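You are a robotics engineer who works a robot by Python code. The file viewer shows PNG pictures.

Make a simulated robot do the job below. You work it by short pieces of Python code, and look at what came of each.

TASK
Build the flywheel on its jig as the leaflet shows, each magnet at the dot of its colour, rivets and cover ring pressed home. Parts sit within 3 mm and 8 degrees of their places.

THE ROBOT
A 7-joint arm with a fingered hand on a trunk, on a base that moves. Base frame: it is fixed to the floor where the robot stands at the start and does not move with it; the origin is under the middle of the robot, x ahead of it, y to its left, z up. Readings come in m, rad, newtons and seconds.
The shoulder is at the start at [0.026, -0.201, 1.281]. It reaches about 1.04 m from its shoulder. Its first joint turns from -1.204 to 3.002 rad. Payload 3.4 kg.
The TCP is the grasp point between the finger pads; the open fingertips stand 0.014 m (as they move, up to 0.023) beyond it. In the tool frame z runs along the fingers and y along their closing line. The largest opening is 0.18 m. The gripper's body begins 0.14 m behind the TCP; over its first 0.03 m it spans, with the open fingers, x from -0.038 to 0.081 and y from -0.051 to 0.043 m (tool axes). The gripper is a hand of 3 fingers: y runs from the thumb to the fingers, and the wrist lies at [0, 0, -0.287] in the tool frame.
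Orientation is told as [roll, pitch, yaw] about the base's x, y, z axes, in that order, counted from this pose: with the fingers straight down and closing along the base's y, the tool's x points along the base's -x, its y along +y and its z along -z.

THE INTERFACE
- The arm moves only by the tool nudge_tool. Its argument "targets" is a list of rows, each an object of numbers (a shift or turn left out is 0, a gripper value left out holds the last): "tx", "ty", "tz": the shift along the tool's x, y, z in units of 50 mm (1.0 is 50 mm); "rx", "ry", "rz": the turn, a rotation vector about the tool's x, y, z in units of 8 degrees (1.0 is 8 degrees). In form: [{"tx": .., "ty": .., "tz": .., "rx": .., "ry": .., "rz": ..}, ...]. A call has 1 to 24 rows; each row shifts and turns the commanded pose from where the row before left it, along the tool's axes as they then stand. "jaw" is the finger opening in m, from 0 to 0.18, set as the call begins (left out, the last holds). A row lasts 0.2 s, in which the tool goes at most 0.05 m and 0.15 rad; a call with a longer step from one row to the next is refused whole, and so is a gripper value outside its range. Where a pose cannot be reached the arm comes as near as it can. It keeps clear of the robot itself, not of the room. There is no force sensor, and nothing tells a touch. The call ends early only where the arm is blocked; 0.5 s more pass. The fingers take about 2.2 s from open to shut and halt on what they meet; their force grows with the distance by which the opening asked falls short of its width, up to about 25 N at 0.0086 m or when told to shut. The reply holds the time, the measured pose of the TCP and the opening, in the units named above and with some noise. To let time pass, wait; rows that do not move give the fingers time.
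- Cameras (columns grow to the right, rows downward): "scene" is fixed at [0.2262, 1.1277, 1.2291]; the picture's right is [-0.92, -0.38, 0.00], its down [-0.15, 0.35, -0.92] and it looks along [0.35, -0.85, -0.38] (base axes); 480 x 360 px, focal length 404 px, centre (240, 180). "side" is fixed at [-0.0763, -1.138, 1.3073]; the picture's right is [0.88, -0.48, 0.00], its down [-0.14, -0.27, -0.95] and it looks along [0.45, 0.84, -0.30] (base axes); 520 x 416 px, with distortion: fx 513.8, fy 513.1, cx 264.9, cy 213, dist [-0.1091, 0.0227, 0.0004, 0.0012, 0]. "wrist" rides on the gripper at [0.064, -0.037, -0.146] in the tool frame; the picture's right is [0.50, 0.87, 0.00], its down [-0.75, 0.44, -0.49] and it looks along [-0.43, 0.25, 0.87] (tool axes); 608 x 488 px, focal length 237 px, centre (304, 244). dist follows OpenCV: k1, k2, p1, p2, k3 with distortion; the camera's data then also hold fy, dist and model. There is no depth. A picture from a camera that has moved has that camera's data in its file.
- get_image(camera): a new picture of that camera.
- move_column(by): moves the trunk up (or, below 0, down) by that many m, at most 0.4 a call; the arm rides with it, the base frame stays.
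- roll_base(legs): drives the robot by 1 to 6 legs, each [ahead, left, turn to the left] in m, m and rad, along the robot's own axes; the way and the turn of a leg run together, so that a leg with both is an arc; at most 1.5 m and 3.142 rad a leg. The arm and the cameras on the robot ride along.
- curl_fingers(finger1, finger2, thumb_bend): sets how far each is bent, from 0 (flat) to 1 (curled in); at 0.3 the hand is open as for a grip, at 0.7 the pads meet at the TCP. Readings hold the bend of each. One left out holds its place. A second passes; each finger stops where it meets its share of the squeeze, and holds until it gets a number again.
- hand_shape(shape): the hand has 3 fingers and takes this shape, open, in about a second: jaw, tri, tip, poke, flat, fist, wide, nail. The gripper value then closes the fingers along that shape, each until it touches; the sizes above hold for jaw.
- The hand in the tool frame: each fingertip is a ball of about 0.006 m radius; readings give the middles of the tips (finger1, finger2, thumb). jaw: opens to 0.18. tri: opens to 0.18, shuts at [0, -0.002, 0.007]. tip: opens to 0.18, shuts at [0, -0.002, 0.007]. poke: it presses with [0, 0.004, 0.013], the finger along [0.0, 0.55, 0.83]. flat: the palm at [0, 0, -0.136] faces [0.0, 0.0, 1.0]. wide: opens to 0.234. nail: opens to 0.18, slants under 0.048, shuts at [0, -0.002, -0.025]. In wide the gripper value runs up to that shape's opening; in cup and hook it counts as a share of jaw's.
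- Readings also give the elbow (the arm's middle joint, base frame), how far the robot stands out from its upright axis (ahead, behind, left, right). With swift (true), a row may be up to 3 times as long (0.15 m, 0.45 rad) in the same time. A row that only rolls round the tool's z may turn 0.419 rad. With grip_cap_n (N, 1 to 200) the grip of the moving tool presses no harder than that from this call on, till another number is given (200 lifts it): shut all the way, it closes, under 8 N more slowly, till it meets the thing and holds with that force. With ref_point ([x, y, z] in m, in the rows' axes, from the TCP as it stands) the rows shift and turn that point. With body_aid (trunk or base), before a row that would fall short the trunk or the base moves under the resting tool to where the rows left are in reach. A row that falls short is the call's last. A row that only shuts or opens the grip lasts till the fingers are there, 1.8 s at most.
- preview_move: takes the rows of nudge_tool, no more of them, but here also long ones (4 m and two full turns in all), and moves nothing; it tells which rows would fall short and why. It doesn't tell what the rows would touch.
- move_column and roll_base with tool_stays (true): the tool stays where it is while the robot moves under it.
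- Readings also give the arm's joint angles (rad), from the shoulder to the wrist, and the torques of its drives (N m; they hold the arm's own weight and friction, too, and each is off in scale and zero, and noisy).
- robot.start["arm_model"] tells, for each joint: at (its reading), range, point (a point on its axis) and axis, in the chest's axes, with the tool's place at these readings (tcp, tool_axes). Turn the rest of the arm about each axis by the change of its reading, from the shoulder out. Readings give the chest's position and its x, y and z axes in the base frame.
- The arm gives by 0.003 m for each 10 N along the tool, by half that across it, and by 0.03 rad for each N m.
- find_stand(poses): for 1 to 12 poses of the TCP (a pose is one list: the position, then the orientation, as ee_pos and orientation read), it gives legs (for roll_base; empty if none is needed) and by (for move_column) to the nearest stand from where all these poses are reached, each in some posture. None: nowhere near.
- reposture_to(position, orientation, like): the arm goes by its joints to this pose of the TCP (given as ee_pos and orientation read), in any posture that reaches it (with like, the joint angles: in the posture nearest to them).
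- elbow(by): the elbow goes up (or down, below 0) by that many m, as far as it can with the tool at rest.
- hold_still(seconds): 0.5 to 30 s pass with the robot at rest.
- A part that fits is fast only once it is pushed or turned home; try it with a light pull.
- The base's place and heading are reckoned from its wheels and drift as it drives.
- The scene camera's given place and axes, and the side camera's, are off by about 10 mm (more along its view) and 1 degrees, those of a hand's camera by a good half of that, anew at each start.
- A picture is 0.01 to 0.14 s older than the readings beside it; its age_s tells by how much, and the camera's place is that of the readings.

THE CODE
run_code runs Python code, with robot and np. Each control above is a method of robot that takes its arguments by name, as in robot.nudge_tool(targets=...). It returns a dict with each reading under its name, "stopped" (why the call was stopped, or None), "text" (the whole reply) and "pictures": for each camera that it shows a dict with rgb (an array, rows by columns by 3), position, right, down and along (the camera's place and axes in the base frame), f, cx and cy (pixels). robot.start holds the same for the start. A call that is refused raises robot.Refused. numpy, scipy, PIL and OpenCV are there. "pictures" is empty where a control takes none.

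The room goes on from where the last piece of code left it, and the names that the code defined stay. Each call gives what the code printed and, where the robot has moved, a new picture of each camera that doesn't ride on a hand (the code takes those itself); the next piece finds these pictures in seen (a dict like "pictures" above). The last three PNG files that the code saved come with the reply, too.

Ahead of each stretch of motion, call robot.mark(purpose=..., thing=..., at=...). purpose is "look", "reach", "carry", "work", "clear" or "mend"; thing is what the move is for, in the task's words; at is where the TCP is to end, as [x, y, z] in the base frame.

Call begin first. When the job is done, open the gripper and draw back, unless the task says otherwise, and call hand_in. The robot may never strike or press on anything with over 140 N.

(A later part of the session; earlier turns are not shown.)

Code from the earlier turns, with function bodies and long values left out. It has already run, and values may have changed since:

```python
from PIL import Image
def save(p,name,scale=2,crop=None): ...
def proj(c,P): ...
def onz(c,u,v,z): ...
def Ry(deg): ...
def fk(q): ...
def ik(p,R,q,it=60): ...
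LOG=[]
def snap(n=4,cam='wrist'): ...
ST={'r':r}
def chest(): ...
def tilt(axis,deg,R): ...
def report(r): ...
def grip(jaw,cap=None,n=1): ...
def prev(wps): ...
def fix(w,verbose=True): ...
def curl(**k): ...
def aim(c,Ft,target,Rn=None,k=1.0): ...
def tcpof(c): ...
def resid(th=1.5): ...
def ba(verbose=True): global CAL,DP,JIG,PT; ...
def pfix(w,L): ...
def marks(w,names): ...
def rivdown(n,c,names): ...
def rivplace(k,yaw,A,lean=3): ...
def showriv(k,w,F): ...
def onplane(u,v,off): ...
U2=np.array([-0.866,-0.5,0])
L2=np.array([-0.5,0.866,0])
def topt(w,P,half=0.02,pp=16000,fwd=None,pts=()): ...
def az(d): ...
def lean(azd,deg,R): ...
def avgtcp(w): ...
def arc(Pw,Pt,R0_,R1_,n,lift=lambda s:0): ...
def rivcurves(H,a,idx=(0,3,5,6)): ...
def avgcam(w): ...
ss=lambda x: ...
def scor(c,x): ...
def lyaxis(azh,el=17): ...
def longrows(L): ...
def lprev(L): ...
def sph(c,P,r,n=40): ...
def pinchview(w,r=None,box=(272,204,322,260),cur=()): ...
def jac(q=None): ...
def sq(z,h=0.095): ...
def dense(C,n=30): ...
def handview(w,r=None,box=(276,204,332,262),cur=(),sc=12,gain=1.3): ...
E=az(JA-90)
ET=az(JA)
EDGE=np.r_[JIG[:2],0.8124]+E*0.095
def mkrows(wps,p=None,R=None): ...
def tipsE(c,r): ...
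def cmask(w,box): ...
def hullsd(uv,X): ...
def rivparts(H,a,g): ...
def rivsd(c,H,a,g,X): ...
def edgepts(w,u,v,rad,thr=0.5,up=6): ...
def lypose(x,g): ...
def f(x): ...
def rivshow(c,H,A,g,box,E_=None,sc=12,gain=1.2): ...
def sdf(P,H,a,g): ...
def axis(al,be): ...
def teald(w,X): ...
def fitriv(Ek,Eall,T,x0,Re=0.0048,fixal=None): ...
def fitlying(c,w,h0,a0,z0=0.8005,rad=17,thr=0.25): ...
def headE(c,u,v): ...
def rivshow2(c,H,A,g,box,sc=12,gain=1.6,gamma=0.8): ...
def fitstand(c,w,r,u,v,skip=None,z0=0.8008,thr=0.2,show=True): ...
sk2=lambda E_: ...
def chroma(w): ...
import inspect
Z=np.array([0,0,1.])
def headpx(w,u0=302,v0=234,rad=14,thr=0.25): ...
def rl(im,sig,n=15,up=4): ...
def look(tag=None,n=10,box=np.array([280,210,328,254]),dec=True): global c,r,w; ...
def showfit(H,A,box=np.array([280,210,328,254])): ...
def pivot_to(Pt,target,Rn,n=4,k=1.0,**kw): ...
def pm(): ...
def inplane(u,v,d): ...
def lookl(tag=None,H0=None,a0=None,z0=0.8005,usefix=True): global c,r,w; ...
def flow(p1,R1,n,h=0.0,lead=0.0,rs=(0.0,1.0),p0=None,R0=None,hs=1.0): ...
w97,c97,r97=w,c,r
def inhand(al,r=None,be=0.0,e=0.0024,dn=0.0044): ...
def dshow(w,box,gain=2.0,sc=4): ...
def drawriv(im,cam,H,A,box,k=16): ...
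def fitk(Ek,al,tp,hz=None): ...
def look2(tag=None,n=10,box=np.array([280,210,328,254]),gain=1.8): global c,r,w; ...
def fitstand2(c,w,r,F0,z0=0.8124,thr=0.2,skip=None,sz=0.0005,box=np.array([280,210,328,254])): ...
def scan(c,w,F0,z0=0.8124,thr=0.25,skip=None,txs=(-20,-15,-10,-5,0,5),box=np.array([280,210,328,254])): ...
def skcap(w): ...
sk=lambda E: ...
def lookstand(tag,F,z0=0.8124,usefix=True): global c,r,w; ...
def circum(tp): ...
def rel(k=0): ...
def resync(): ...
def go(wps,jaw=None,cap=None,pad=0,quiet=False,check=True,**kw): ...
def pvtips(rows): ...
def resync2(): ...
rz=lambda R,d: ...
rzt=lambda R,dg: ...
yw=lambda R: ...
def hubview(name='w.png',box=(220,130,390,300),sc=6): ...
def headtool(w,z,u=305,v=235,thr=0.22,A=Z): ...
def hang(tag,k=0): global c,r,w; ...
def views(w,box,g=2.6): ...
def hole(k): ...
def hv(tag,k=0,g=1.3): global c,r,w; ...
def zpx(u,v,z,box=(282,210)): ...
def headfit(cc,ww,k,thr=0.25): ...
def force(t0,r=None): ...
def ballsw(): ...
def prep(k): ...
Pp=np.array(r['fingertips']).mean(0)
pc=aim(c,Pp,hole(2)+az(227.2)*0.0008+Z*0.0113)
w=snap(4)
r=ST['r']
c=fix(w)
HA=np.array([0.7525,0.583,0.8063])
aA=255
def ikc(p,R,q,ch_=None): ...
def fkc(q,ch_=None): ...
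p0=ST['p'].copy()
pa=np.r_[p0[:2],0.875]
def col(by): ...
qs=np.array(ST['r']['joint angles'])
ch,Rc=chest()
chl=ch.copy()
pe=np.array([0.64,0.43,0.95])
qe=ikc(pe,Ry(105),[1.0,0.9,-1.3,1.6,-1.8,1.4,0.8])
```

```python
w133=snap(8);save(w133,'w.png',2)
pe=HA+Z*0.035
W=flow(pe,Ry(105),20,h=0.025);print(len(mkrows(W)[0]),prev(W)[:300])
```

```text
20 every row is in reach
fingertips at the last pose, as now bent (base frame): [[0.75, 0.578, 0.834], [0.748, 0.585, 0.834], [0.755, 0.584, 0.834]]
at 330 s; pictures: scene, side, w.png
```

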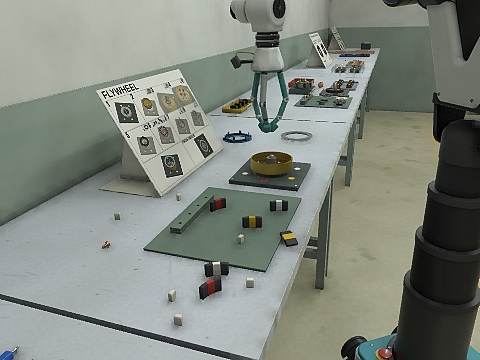

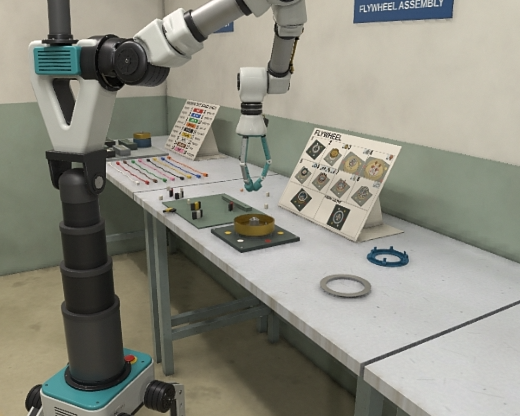

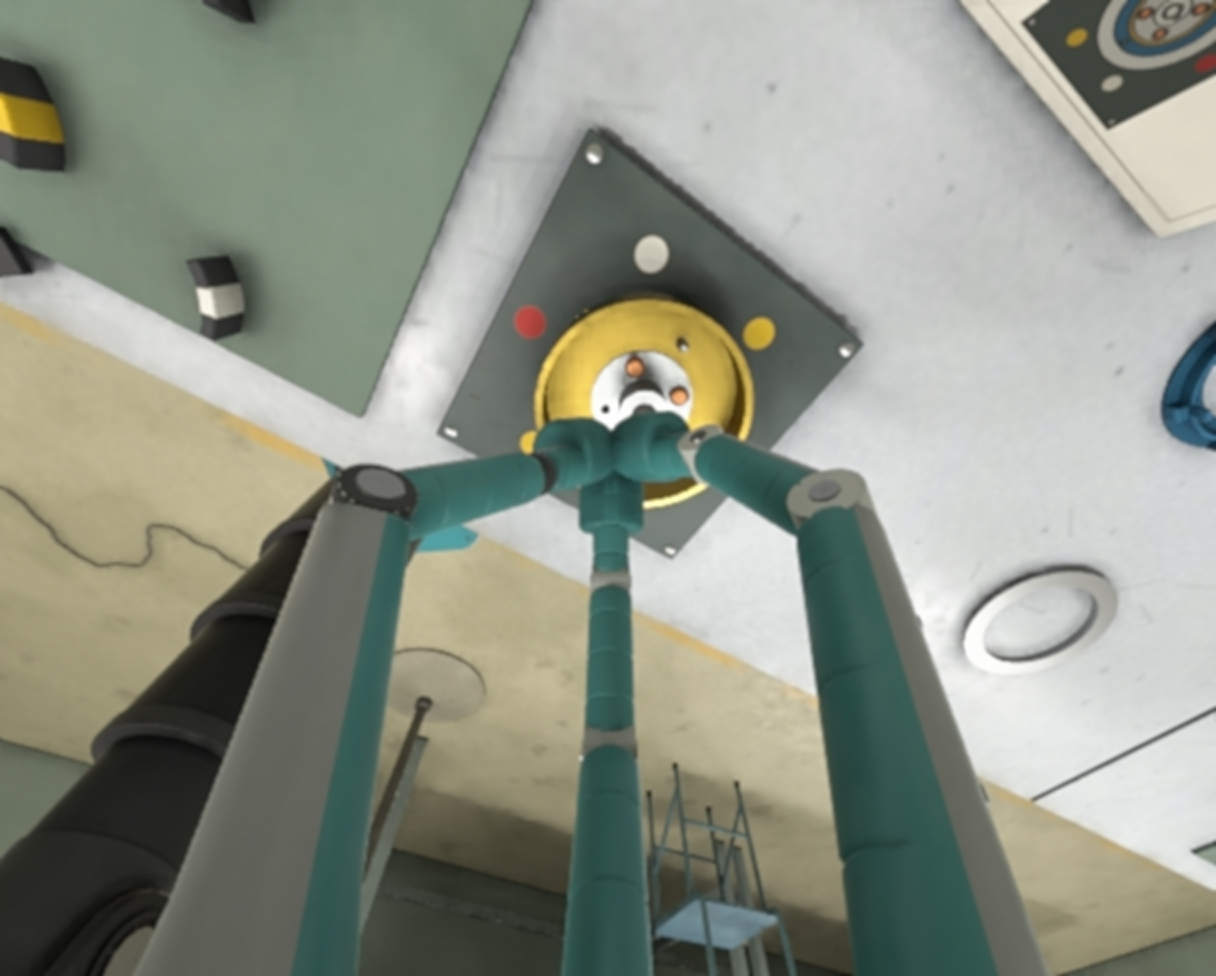

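```python
W=flow(HA+Z*0.028,Ry(105),18,h=0.025)
go(W,jaw=0.032,cap=4)
w=snap(6);c=avgcam(w);u,v=proj(c,HA)[0];print(u,v)
HA,aA,TT=lookl(134,HA,aA,usefix=False);save(w,'w.png',2)
```

```text
t 336.7 pos [0.7523 0.5837 0.8349] err mm [-0.2  0.7  0.6] rot err deg [0.05 0.25 0.2 ] w 0.0316 q [ 1.23  0.29 -1.1   0.6  -2.06  1.48  0.68] stopped None
304.0943283413885 217.663023210978
lying [  0.7501   0.5917 479.4201] 2.1594726389610535
tips rel head (to foot, side, height over surface) [[23.0, -17.0, 26.8], [-13.0, -8.2, 27.1], [13.3, 19.4, 26.3]] tq [26.57, 1.25, 5.82, 5.89, 0.94, 0.19, -0.07]
at 337 s; pictures: scene, side, a.png, w.png
```

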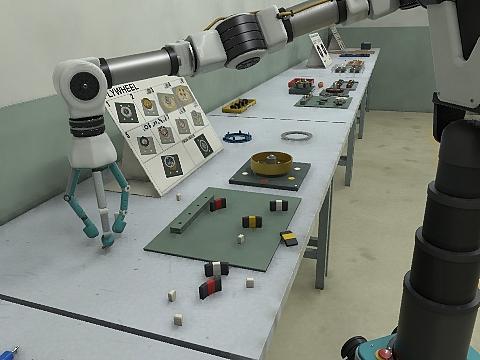

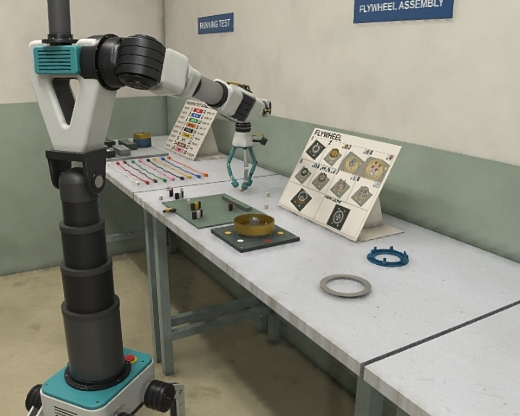

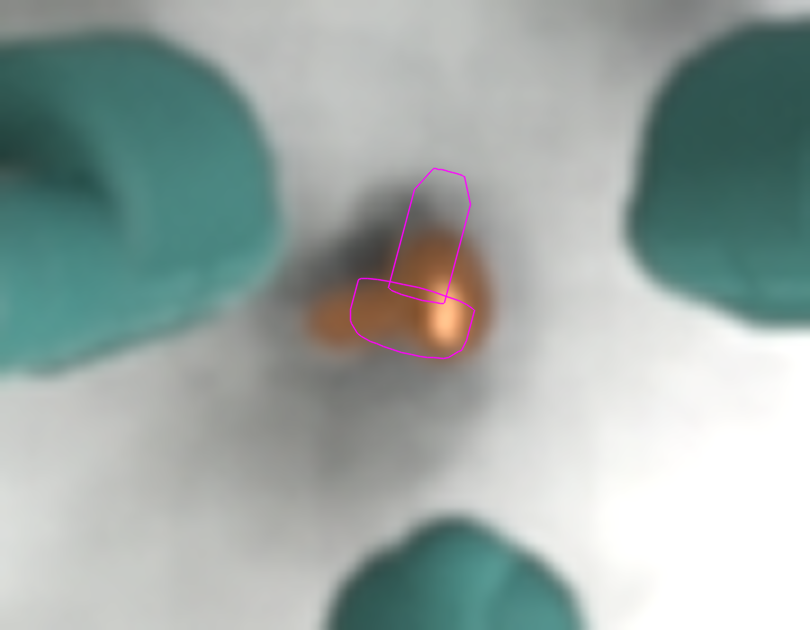

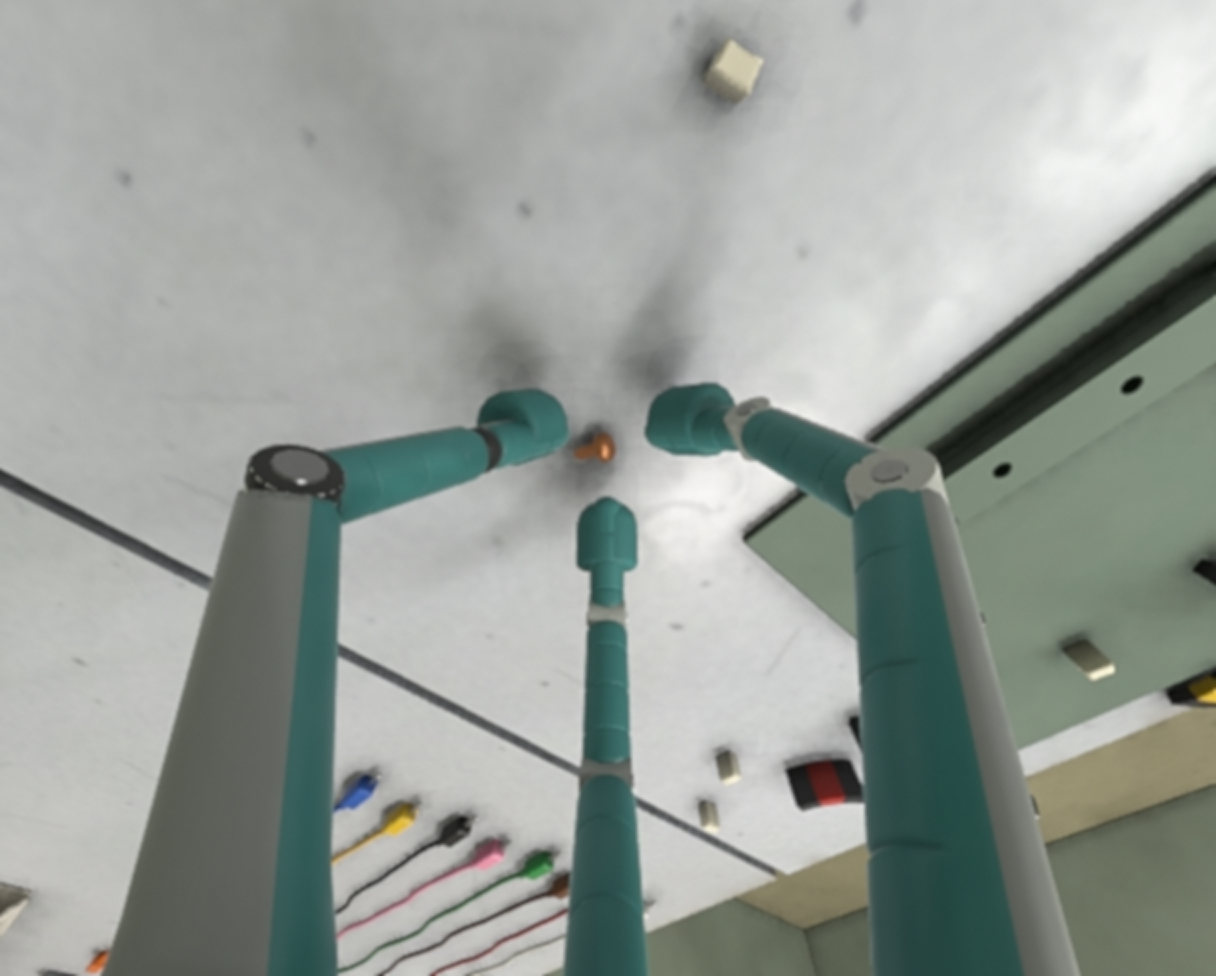

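```python
HA=onz(c,301.8,223.3,0.8063);HA,aA,TT=lookl(134,HA,240,usefix=False);print(HA,aA,c['tcp'],ST['p'])
```

```text
lying [  0.7498   0.5876 249.0552] 0.2930728852186222
tips rel head (to foot, side, height over surface) [[-23.7, -5.7, 26.8], [6.0, 16.4, 27.1], [10.5, -21.4, 26.3]] tq [26.57, 1.25, 5.82, 5.89, 0.94, 0.19, -0.07]
[0.7498 0.5876 0.8063] 249.05524884731042 [0.7527 0.5835 0.8341] [0.7525 0.583  0.8343]
at 337 s; pictures: a.png
```

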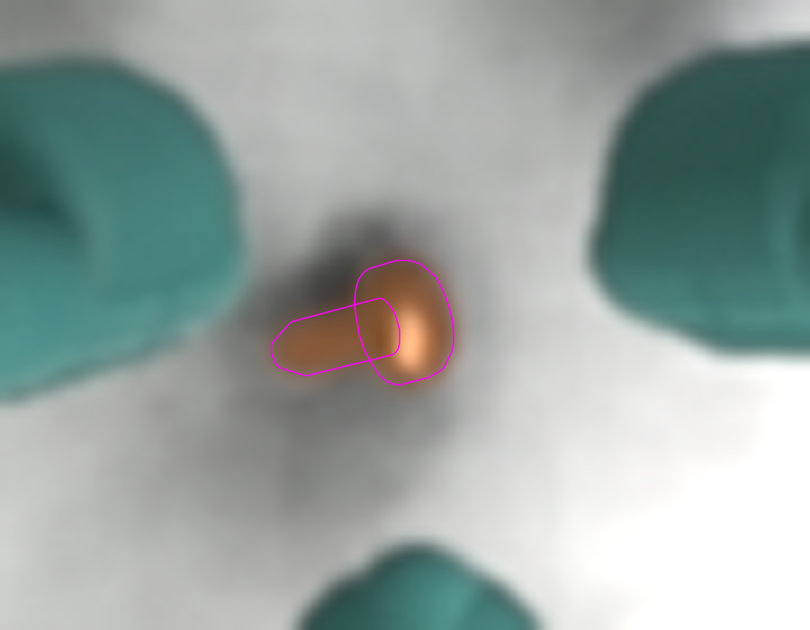

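```python
Rv=Ry(aA+210);pe=aim(c,np.zeros(3),np.array([HA[0],HA[1],0.8147])-az(aA)*0.0012,Rv)
robot.mark(purpose='reach',thing='rivet',at=pe.tolist())
go([(pe+Z*0.008,Rv,0.004),(pe,Rv,0.002)])
HA,aA,TT=lookl(135,HA,aA,usefix=False);print(c['tcp'],ST['r']['ee_pos'])
```

```text
t 339.1 pos [0.7508 0.5881 0.8151] err mm [ 0.8 -0.   0.2] rot err deg [ 0.14  0.2  -0.22] w 0.032 q [ 1.22  0.25 -1.1   0.52 -2.07  1.44  0.76] stopped None
lying [  0.75     0.5869 249.2821] 0.2643266448129163
tips rel head (to foot, side, height over surface) [[-19.0, 0.7, 7.5], [13.0, 19.3, 7.7], [13.2, -18.8, 7.0]] tq [26.29, 1.37, 5.14, 4.59, 0.63, 0.19, -0.08]
[0.7509 0.5888 0.8148] [0.7508, 0.5881, 0.8151]
at 339 s; pictures: scene, side, a.png
```

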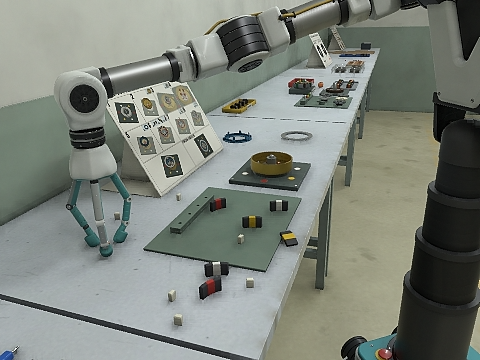

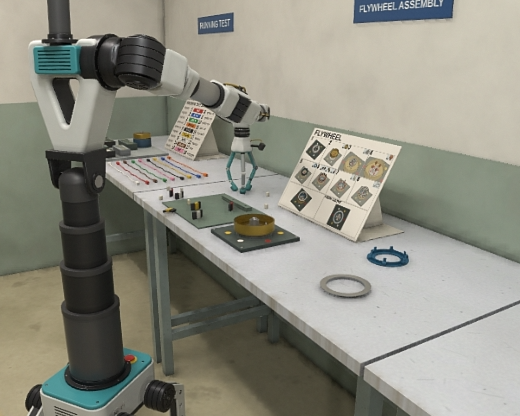

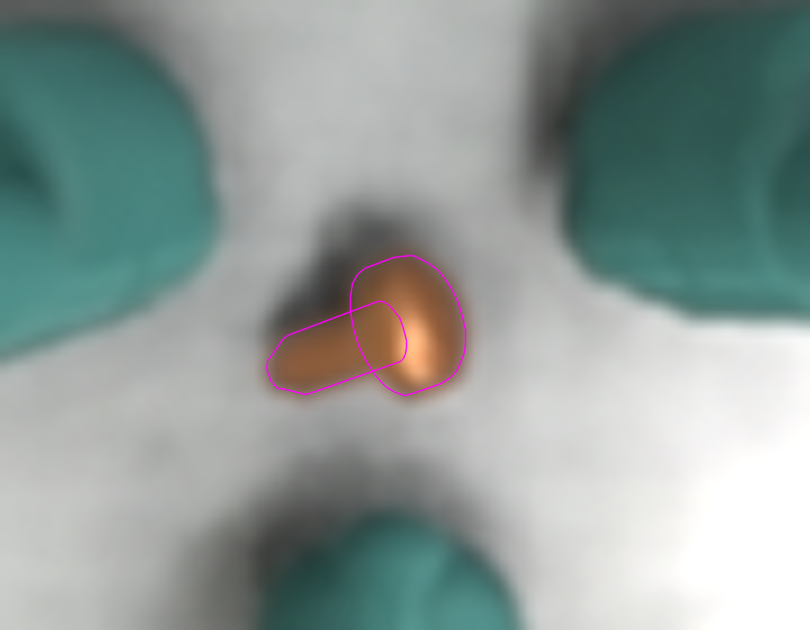

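```python
grip(0.0,4)
w=snap(12);r=ST['r'];w136,r136=w,r;box=np.array([284,216,322,248]);Image.fromarray(np.hstack([dshow(w96,box),dshow(w,box)])).save('a.png')
a2=266;X=az(a2);Y=az(a2+90);BX=np.array([X,Y,Z]);FS=EDGE+ET*0.062-E*0.004;Ft=U2*0.011+L2*0.002+Z*0.009
Rs=lean(a2,75,Ry(a2+30));p1=FS+Z*0.008-Rs@Ft
pm_=np.array([0.63,0.20,0.915]);Rm=Ry(250)
print(lprev([(ST['p']+Z*0.03,ST['R']),(np.array([0.69,0.42,0.90]),Ry(175)),(pm_,Rm),(np.array([0.62,0.04,0.89]),lean(a2,30,Ry(285))),(p1,Rs)]))
```

```text
t 340.7 pos [0.7508 0.5877 0.8151] err mm [ 0.8 -0.4  0.2] rot err deg [ 0.03  0.18 -0.22] w 0.0055 q [ 1.22  0.25 -1.1   0.52 -2.07  1.44  0.76] stopped None
tips [[0.0096, 0.0049, 0.007], [-0.0082, 0.0036, 0.0069], [0.0001, -0.008, 0.0071]] [0.69, 0.69, 0.69]
would fall short: row 4, 5 (row 4: joint 7 at its end (1 is at the shoulder); short by 0.015 m and 0.07 rad; another posture of the arm reaches the last pose; with body_aid the robot looks for a place from which the rows are in reach)
at 341 s; pictures: scene, side, a.png
```

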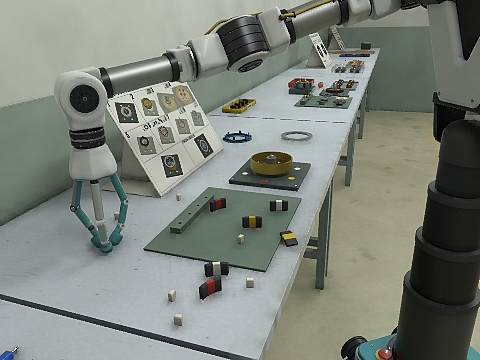

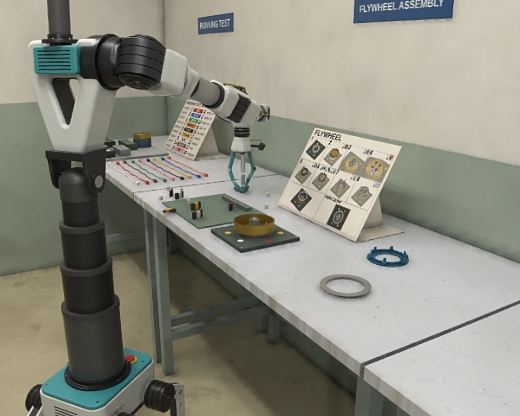

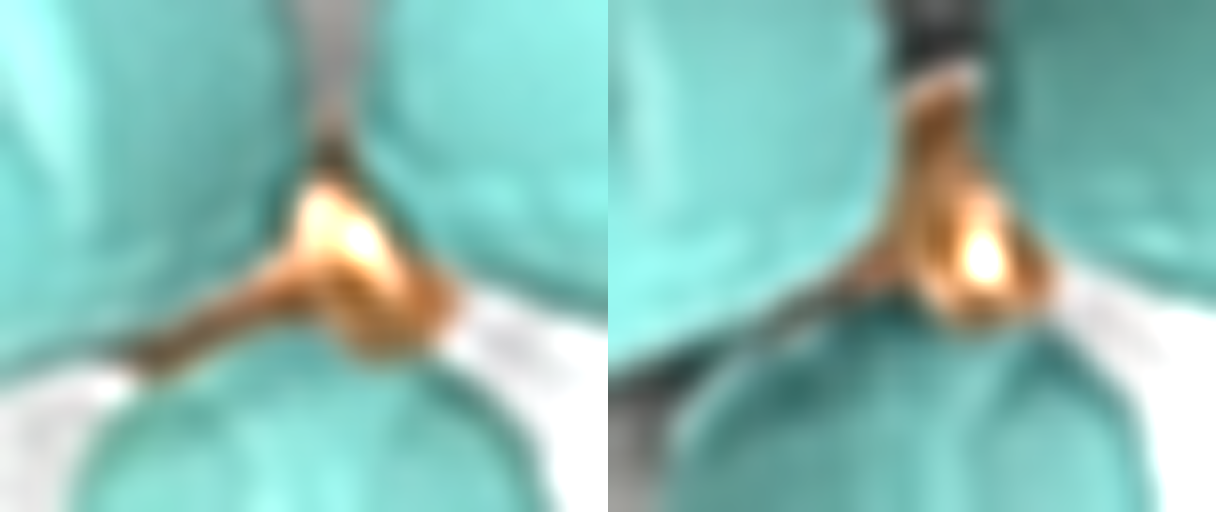

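```python
r_=robot.nudge_tool(targets=[dict(tx=0.)],grip_cap_n=6);ST['r']=r_;print(r_['fingertips'])
w=snap(12);r=ST['r'];Image.fromarray(np.hstack([dshow(w136,box),dshow(w,box)])).save('a.png')
qe=ikc(p1,Rs,[-0.02,1.42,-1.56,1.26,0.75,1.43,1.14]);print(qe)
print(ikc(p1,Rs,[-0.02,1.42,-1.56,1.26,-2.39,-1.43,-2.0]))
for ywm,pmid,ln in [(230,[0.62,0.04,0.89],30),(260,[0.62,0.02,0.89],20),(200,[0.62,0.02,0.89],35)]:
    print(ywm,lprev([(ST['p']+Z*0.03,ST['R']),(np.array([0.69,0.42,0.90]),Ry(150)),(pm_,Ry(200)),(np.array(pmid),lean(a2,ln,Ry(ywm))),(p1+Z*0.02,lean(a2,60,Ry(280))),(p1,Rs)]))
```

```text
[[0.0072, 0.0047, 0.0073], [-0.0082, 0.0036, 0.0069], [-0.0003, -0.0075, 0.0061]]
(array([-0.181 ,  1.5447, -1.3949,  1.3995,  0.7425,  1.4294,  1.1328]), np.float64(3.559462333033537e-16), np.float64(0.5776872837678941))
(array([ 0.087 ,  1.524 , -1.3893,  1.1344, -2.5233, -1.4516, -1.6493]), np.float64(2.6525262688835965e-16), np.float64(0.3390143530898082))
230 would fall short: row 5, 6 (row 5: joint 2, 7 at its end (1 is at the shoulder); short by 0.019 m and 0.454 rad; another posture of the arm reaches the last pose; with body_aid the robot looks for a place from which the rows are in reach)

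260 would fall short: row 5, 6 (row 5: joint 7 at its end (1 is at the shoulder); short by 0.023 m and 0.489 rad; another posture of the arm reaches the last pose; with body_aid the robot looks for a place from which the rows are in reach)

200 would fall short: row 5, 6 (row 5: joint 2, 7 at its end (1 is at the shoulder); short by 0.013 m and 0.506 rad; another posture of the arm reaches the last pose; with body_aid the robot looks for a place from which the rows are in reach)
at 341 s; pictures: scene, side, a.png
```

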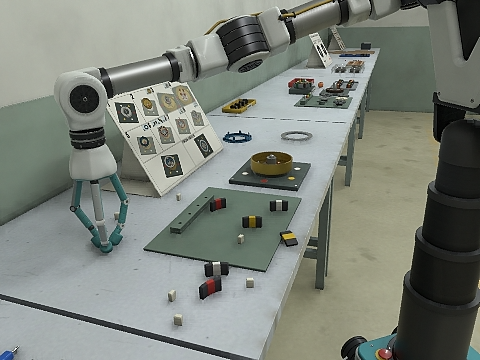

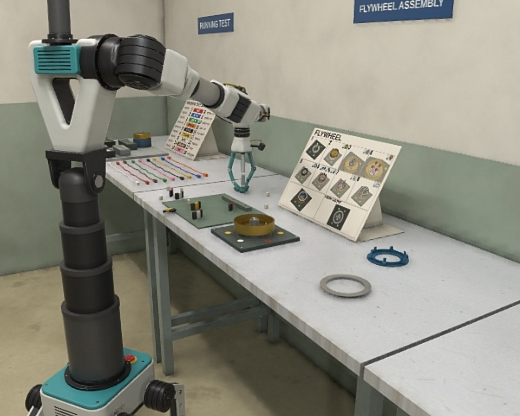

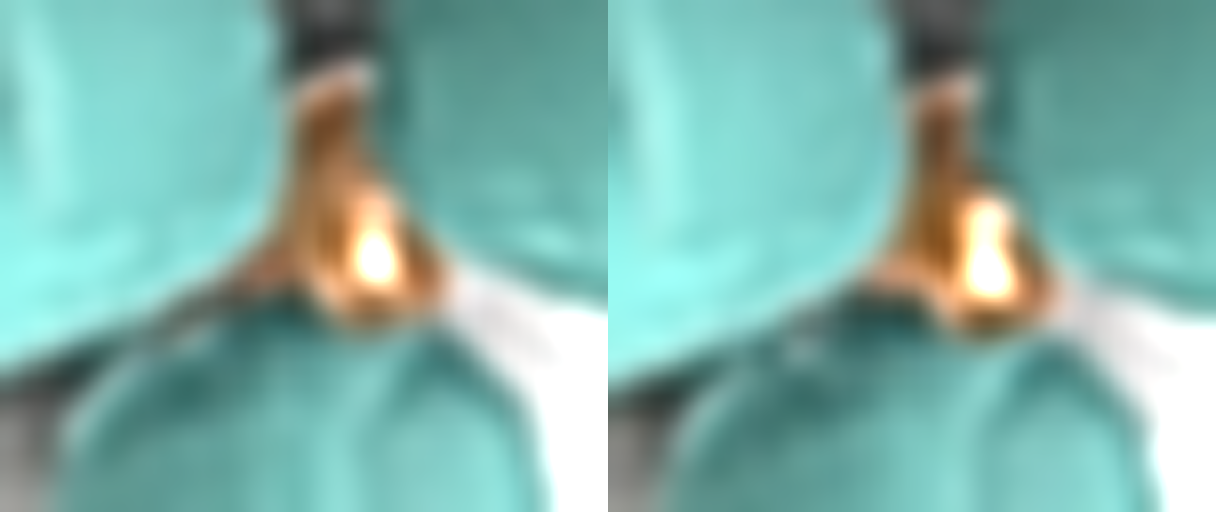

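```python
from scipy.interpolate import CubicSpline,PchipInterpolator
def spline(keys,n):
    """keys: (t,pos,yaw,lean azimuth,lean deg) from the present pose on; returns n waypoints with eased ends"""
    T=np.array([k[0] for k in keys],float);P=PchipInterpolator(T,np.array([k[1] for k in keys]));Yw=PchipInterpolator(T,[k[2] for k in keys]);Lv=PchipInterpolator(T,np.array([az(k[3])*k[4] for k in keys]));W=[]
    for s in np.linspace(0,1,n+1)[1:]:
        t=T[0]+(T[-1]-T[0])*(0.5*s+0.5*ss(s));l=Lv(t);m=np.linalg.norm(l);R=Ry(float(Yw(t)))
        W.append((P(t),R if m<1e-6 else tilt(np.cross(Z,l),m,R)))
    return W
def pvw(W):
    _,poses=mkrows(W);idx=np.unique(np.linspace(0,len(poses)-1,24).round().astype(int));return len(poses),robot.preview_move(targets=longrows([poses[i] for i in idx]))['text'].split('fingertips')[0]
p0=ST['p'].copy();y0=yw(ST['R'])
opts={}
for nm,(ym,la,ln) in {'a':(0,300,25),'b':(10,330,30),'c':(-10,266,30),'d':(10,266,35),'e':(0,220,30)}.items():
    keys=[(0,p0,y0,0,0),(0.12,p0+[-0.005,-0.005,0.035],y0-5,0,0),(0.45,[0.66,0.28,0.905],45,0,0),(0.7,[0.635,0.05,0.895],ym,la,ln),(0.9,p1+[0,-0.003,0.02],-55,268,65),(1,p1,-64,266,75)]
    opts[nm]=spline(keys,36);print(nm,pvw(opts[nm]))
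```

```text
a (41, 'every row is in reach\n')
b (42, 'every row is in reach\n')
c (45, 'every row is in reach\n')
d (41, 'every row is in reach\n')
e (46, 'every row is in reach\n')
at 341 s; pictures: scene, side
```

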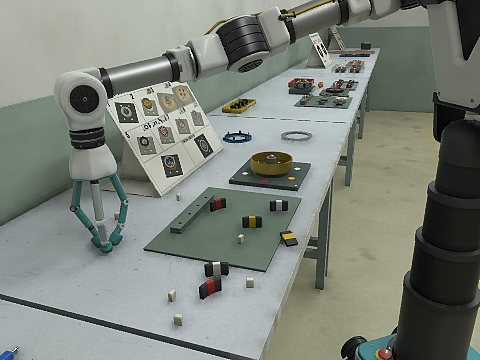

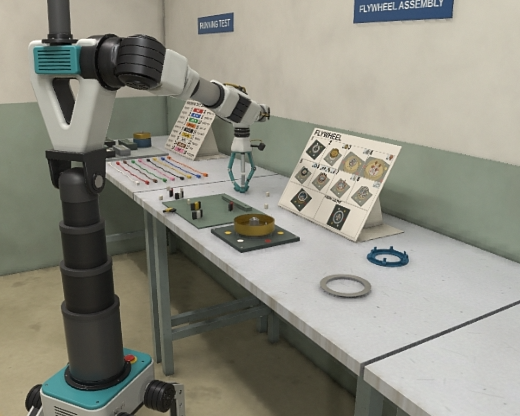

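```python
def go(wps,jaw=None,cap=None,pad=0,quiet=False,**kw):
    rows,poses=mkrows(wps)
    for i in range(pad): rows.append(dict(tx=0.));poses.append(poses[-1] if poses else (ST['p'],ST['R']))
    if len(rows)>24:
        idx=np.unique(np.linspace(0,len(poses)-1,24).round().astype(int));t=robot.preview_move(targets=longrows([poses[i] for i in idx]))['text']
        if not t.startswith('every row'): raise RuntimeError('NOT MOVED: '+t[:400])
    nch=int(np.ceil(len(rows)/24));k=0
    while k<len(rows):
        n=min(24,len(rows)-k);t=robot.preview_move(targets=rows[k:k+n])['text']
        if not t.startswith('every row'): raise RuntimeError('NOT MOVED (from row %d): '%k+t[:400])
        a=dict(targets=rows[k:k+n],**kw)
        if jaw is not None and k==0:a['jaw']=float(jaw)
        if cap is not None and k==0:a['grip_cap_n']=cap
        r_=robot.nudge_tool(**a);ST['r']=r_;k+=n;ST['p'],ST['R']=poses[k-1];LOG.append({kk:vv for kk,vv in r_.items() if kk!='pictures'})
        if r_['stopped'] or 'out of reach' in r_['text']:
            print(r_['text']);resync2();report(r_);raise RuntimeError('stopped/short: '+str(r_['stopped']))
    if not quiet:report(r_)
    return r_
robot.mark(purpose='carry',thing='rivet',at=p1.tolist())
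go(opts['d'],cap=5)
look2(137,box=np.array([284,216,322,248]),gain=2.0);Image.fromarray(np.hstack([dshow(w97,box),dshow(w,box)])).save('a.png')
```

```text
t 351.0 pos [0.6191 0.0171 0.8325] err mm [-0.2 -1.7 -0.9] rot err deg [-0.05  0.1  -0.19] w 0.0063 q [ 0.84  1.56 -2.44  1.44  0.77  1.42  1.1 ] stopped None
tcp [0.6197 0.02   0.8326] meas [0.6191, 0.0171, 0.8325] tips rel FS [[-4.5, -2.3, 27.2], [-0.7, 5.4, 14.8], [-1.1, -7.8, 14.9]] foot [-1.2  0.2  7.2] tq [0.73, 15.72, 1.41, 0.08, 0.03, 0.82, -0.01] [[0.0082, 0.0041, 0.007], [-0.0069, 0.0043, 0.0066], [-0.0001, -0.0071, 0.0069]]
at 351 s; pictures: scene, side, a.png
```

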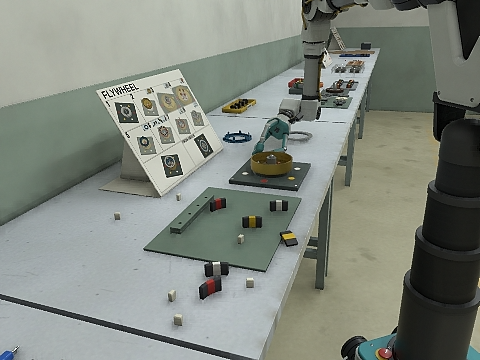

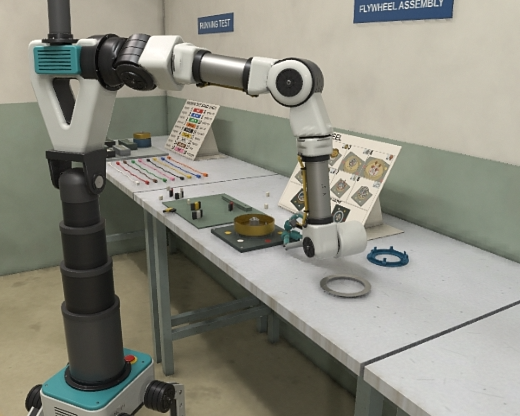

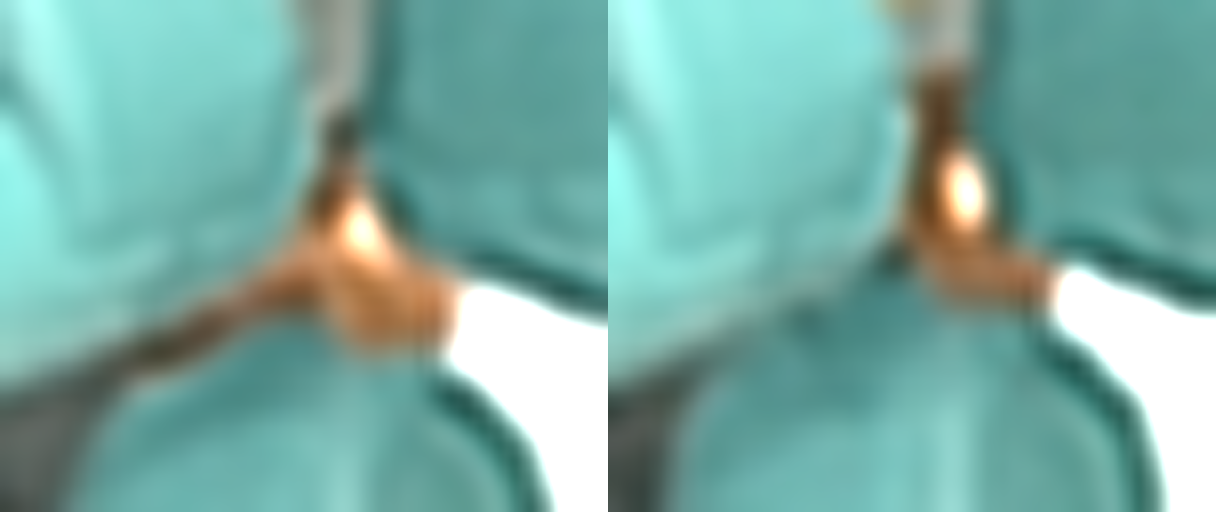

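```python
Ft=U2*0.0092+L2*0.0003+Z*0.0118;FS=EDGE+ET*0.062-E*0.0045
Rs=lean(a2,72,Ry(a2+30));pe=aim(c,Ft,FS+Z*0.0003,Rs)
robot.mark(purpose='carry',thing='rivet',at=pe.tolist())
go([(pe+Z*0.004,Rs,0.002),(pe,Rs,0.0013)],cap=3)
look2(138)
```

```text
t 352.6 pos [0.6198 0.0167 0.8271] err mm [-0.7  1.3  1.2] rot err deg [ 0.15 -0.15 -0.  ] w 0.0051 q [ 0.85  1.58 -2.42  1.46  0.74  1.35  1.12] stopped None
tcp [0.6211 0.0183 0.8262] meas [0.6198, 0.0167, 0.8271] tips rel FS [[-2.8, 0.8, 20.3], [1.4, 7.0, 6.7], [0.3, -7.0, 7.9]] foot [-1.7  0.2  1.4] tq [-0.26, 14.26, 1.5, -0.29, 0.24, 0.99, -0.06] [[0.0074, 0.0054, 0.0071], [-0.008, 0.0036, 0.0072], [0.0003, -0.0077, 0.0079]]
at 353 s; pictures: scene, side, a.png
```

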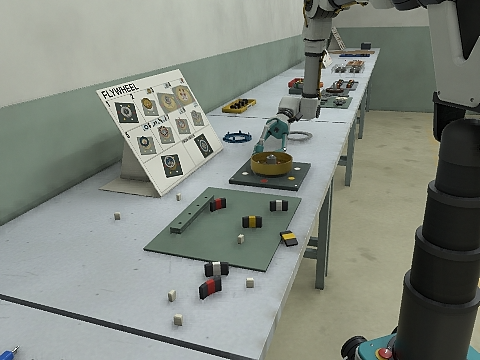

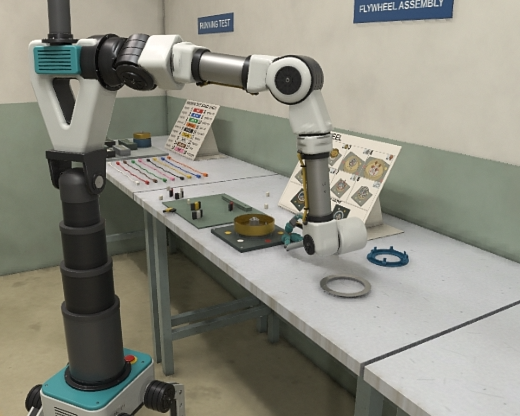

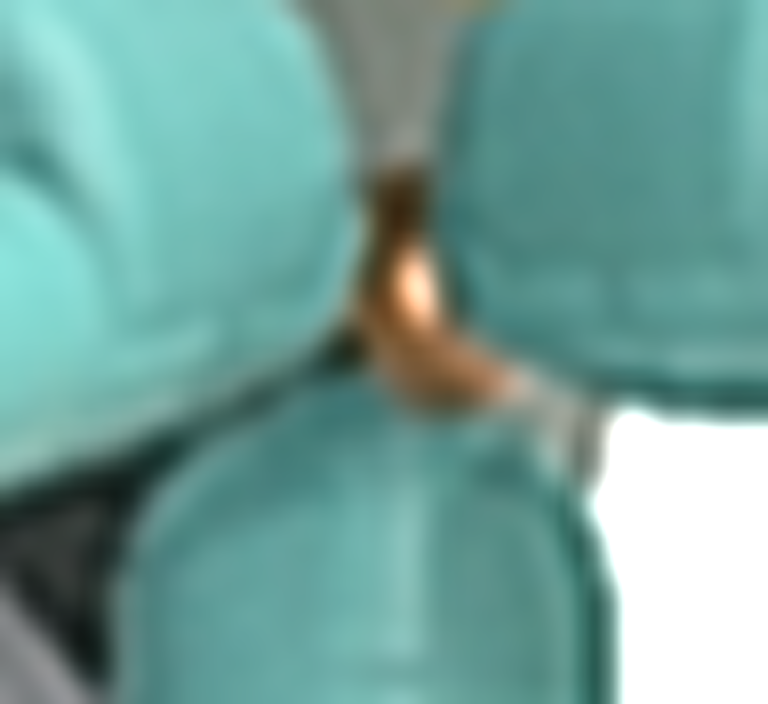

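```python
go([(ST['p']-Z*0.0006,None)],quiet=True)
curl(finger2=0.68,thumb_bend=0.686)
look2(139,n=16)
sk=lambda E:(E[:,0]>305.5)&(E[:,1]<231.5)
H,A,F,im=fitstand2(c,w,r,FS,thr=0.22,skip=sk);Image.fromarray(im).save('a.png')
```

```text
t 354.3 pos [0.6202 0.0164 0.8269] err mm [-0.3  1.   1.6] rot err deg [ 0.37 -0.29 -0.27] w 0.0029 q [ 0.85  1.58 -2.42  1.45  0.74  1.36  1.11] stopped None
tips [[0.009, 0.005, 0.0077], [-0.0094, 0.0053, 0.0059], [-0.0001, -0.0101, 0.0071]] [0.68, 0.68, 0.68]
tcp [0.6213 0.018  0.826 ] meas [0.6202, 0.0164, 0.8269] tips rel FS [[-3.5, -0.1, 21.0], [3.0, 9.4, 6.6], [1.8, -8.6, 6.5]] foot [-1.5  0.5  1.2] tq [-1.02, 13.32, 0.42, -0.51, 0.07, -0.47, -0.1] [[0.009, 0.005, 0.0077], [-0.0094, 0.0053, 0.0059], [-0.0001, -0.0101, 0.0071]]
thr 0.22 tilt X -1.4+-2.9, Y 2.8+-2.2, dz 0.1, bias -0.70 cost 44.4 foot [0.6223 0.0266 0.8126] edge dist 6.1
   tips rel foot [[-1.9, -0.5, 20.8], [4.7, 8.9, 6.4], [3.4, -9.0, 6.3]] dist [[4.8, 9.6], [6.4, 7.3], [7.2, 7.4]]
at 354 s; pictures: scene, side, a.png
```

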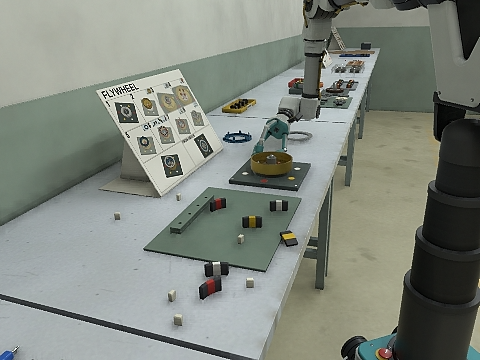

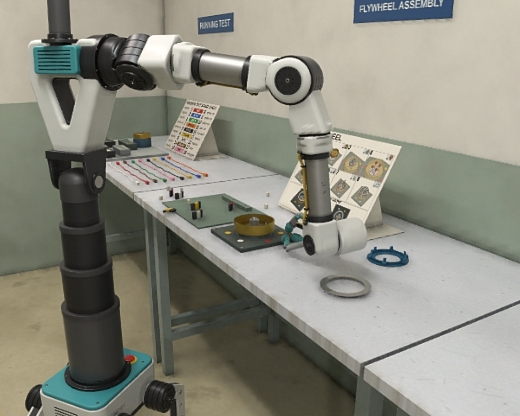

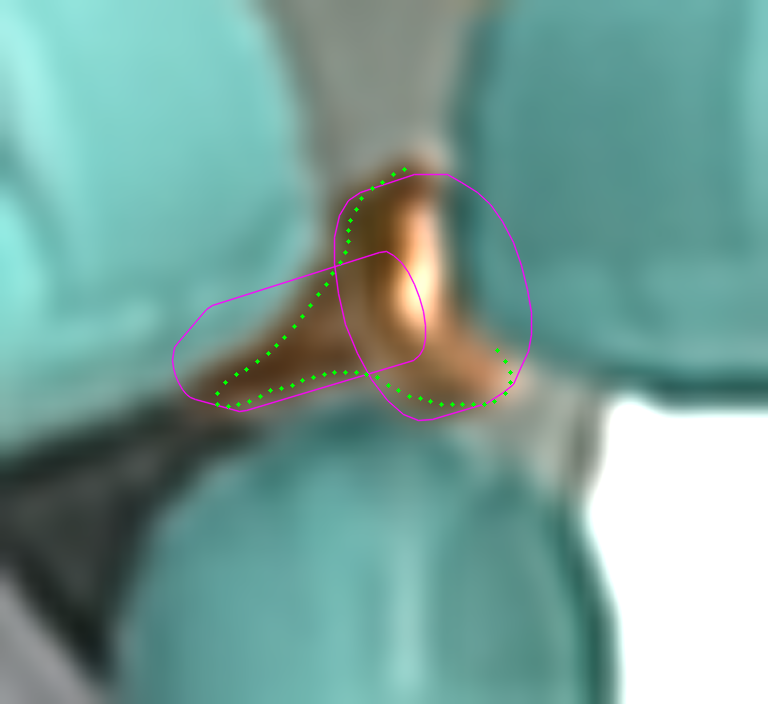

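```python
curl(thumb_bend=0.672)
look2(140,n=16)
H,A,F,im=fitstand2(c,w,r,FS,thr=0.21,skip=lambda E:(E[:,0]>305.3)&(E[:,1]<232.5));Image.fromarray(im).save('a.png')
```

```text
t 355.2 pos [0.6203 0.0165 0.8268] err mm [-0.2  1.1  1.5] rot err deg [ 0.37 -0.29 -0.27] w 0.0037 q [ 0.85  1.58 -2.42  1.45  0.74  1.36  1.11] stopped None
tips [[0.009, 0.005, 0.0077], [-0.0087, 0.0064, 0.0062], [0.0, -0.0116, 0.0058]] [0.68, 0.68, 0.66]
tcp [0.6215 0.0181 0.8259] meas [0.6203, 0.0165, 0.8268] tips rel FS [[-3.6, 0.1, 20.9], [2.3, 10.2, 7.5], [3.1, -9.8, 6.2]] foot [-1.5  0.6  1.1] tq [-0.87, 13.8, 0.39, -0.56, -0.13, -0.39, 0.0] [[0.009, 0.005, 0.0077], [-0.0087, 0.0064, 0.0062], [0.0, -0.0116, 0.0058]]
thr 0.21 tilt X 5.4+-1.7, Y -6.0+-1.5, dz 0.2, bias -0.51 cost 33.4 foot [0.6247 0.0283 0.8128] edge dist 7.7
   tips rel foot [[-0.0, -2.7, 20.5], [5.9, 7.4, 7.1], [6.7, -12.5, 5.8]] dist [[4.6, 9.4], [6.2, 7.1], [8.7, 10.7]]
at 355 s; pictures: scene, side, a.png
```

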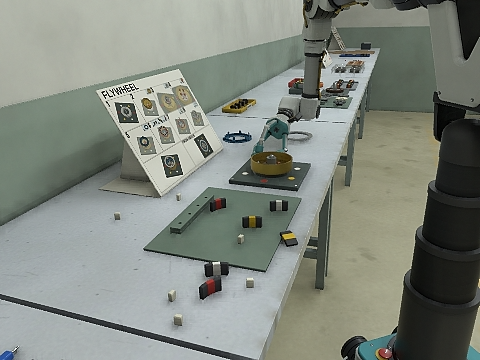

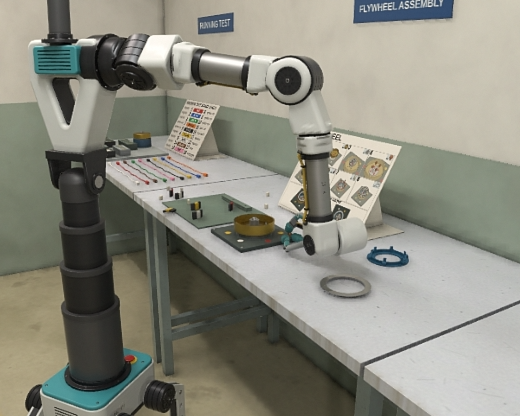

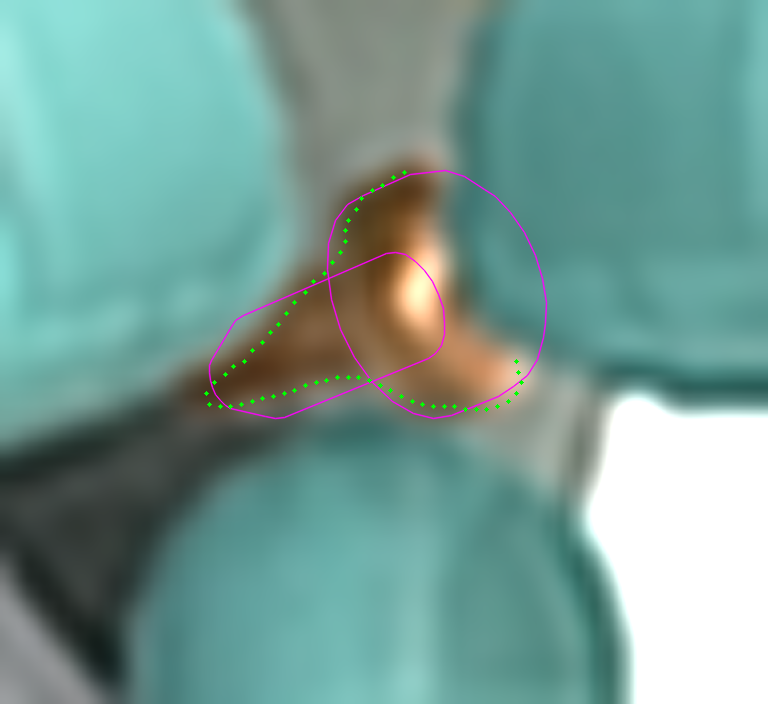

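```python
w=snap(30)
def sk(E):
    z=(E-[280,210])*16
    up=(z[:,0]<335)&(z[:,1]<385-(z[:,0]-230)*0.45)&(z[:,1]>235)
    return up|((z[:,0]>405)&(z[:,1]<365))|((z[:,0]<225)&(z[:,1]<398))
for thr in (0.15,0.21):
    H,A,F,im=fitstand2(c,w,r,FS,thr=thr,skip=sk)
o=scan(c,w,FS,thr=0.17,skip=sk,txs=(-12,-6,0,6,12))
Image.fromarray(np.vstack([np.hstack([o[0],o[1],o[2]]),np.hstack([o[3],o[4],o[5]])])).save('a.png')
a1,k1=views(w,np.array([284,214,320,246]),2.4);Image.fromarray(np.hstack([a1,k1])).save('b.png')
```

```text
thr 0.15 tilt X -7.3+-3.3, Y 6.9+-2.5, dz 0.1, bias 0.42 cost 11.6 foot [0.6218 0.026  0.8128] edge dist 5.5
   tips rel foot [[-2.6, 0.1, 20.6], [3.3, 10.2, 7.1], [4.1, -9.8, 5.8]] dist [[4.6, 9.4], [5.9, 7.7], [9.4, 8.8]]
thr 0.21 tilt X -4.1+-3.1, Y 6.1+-2.3, dz 0.1, bias 0.03 cost 9.5 foot [0.622  0.0266 0.8126] edge dist 6.1
   tips rel foot [[-1.9, -0.0, 20.7], [4.0, 10.0, 7.3], [4.7, -9.9, 5.9]] dist [[4.7, 9.5], [5.9, 7.7], [9.2, 9.1]]
-12 None Y 10.1 dz 0.0 bias 0.37 cost 11.7 foot rel FS [-0.2 -0.6  0.4] f1 dist 4.6
-6 None Y 6.2 dz 0.1 bias 0.26 cost 10.2 foot rel FS [-1.3  0.1  0.3] f1 dist 4.6
0 None Y 2.5 dz 0.2 bias 0.19 cost 12.8 foot rel FS [-2.7  1.   0.2] f1 dist 4.6
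6 None Y -1.1 dz 0.2 bias 0.15 cost 20.2 foot rel FS [-4.1  1.9  0.3] f1 dist 4.6
12 None Y -4.5 dz 0.2 bias 0.13 cost 32.7 foot rel FS [-5.4  2.6  0.5] f1 dist 4.5
0 0 Y 31110.8 dz 0.2 bias 0.10 cost 15.0 foot rel FS [-2.8  1.6  0.2] f1 dist 4.7
at 355 s; pictures: a.png, b.png
```

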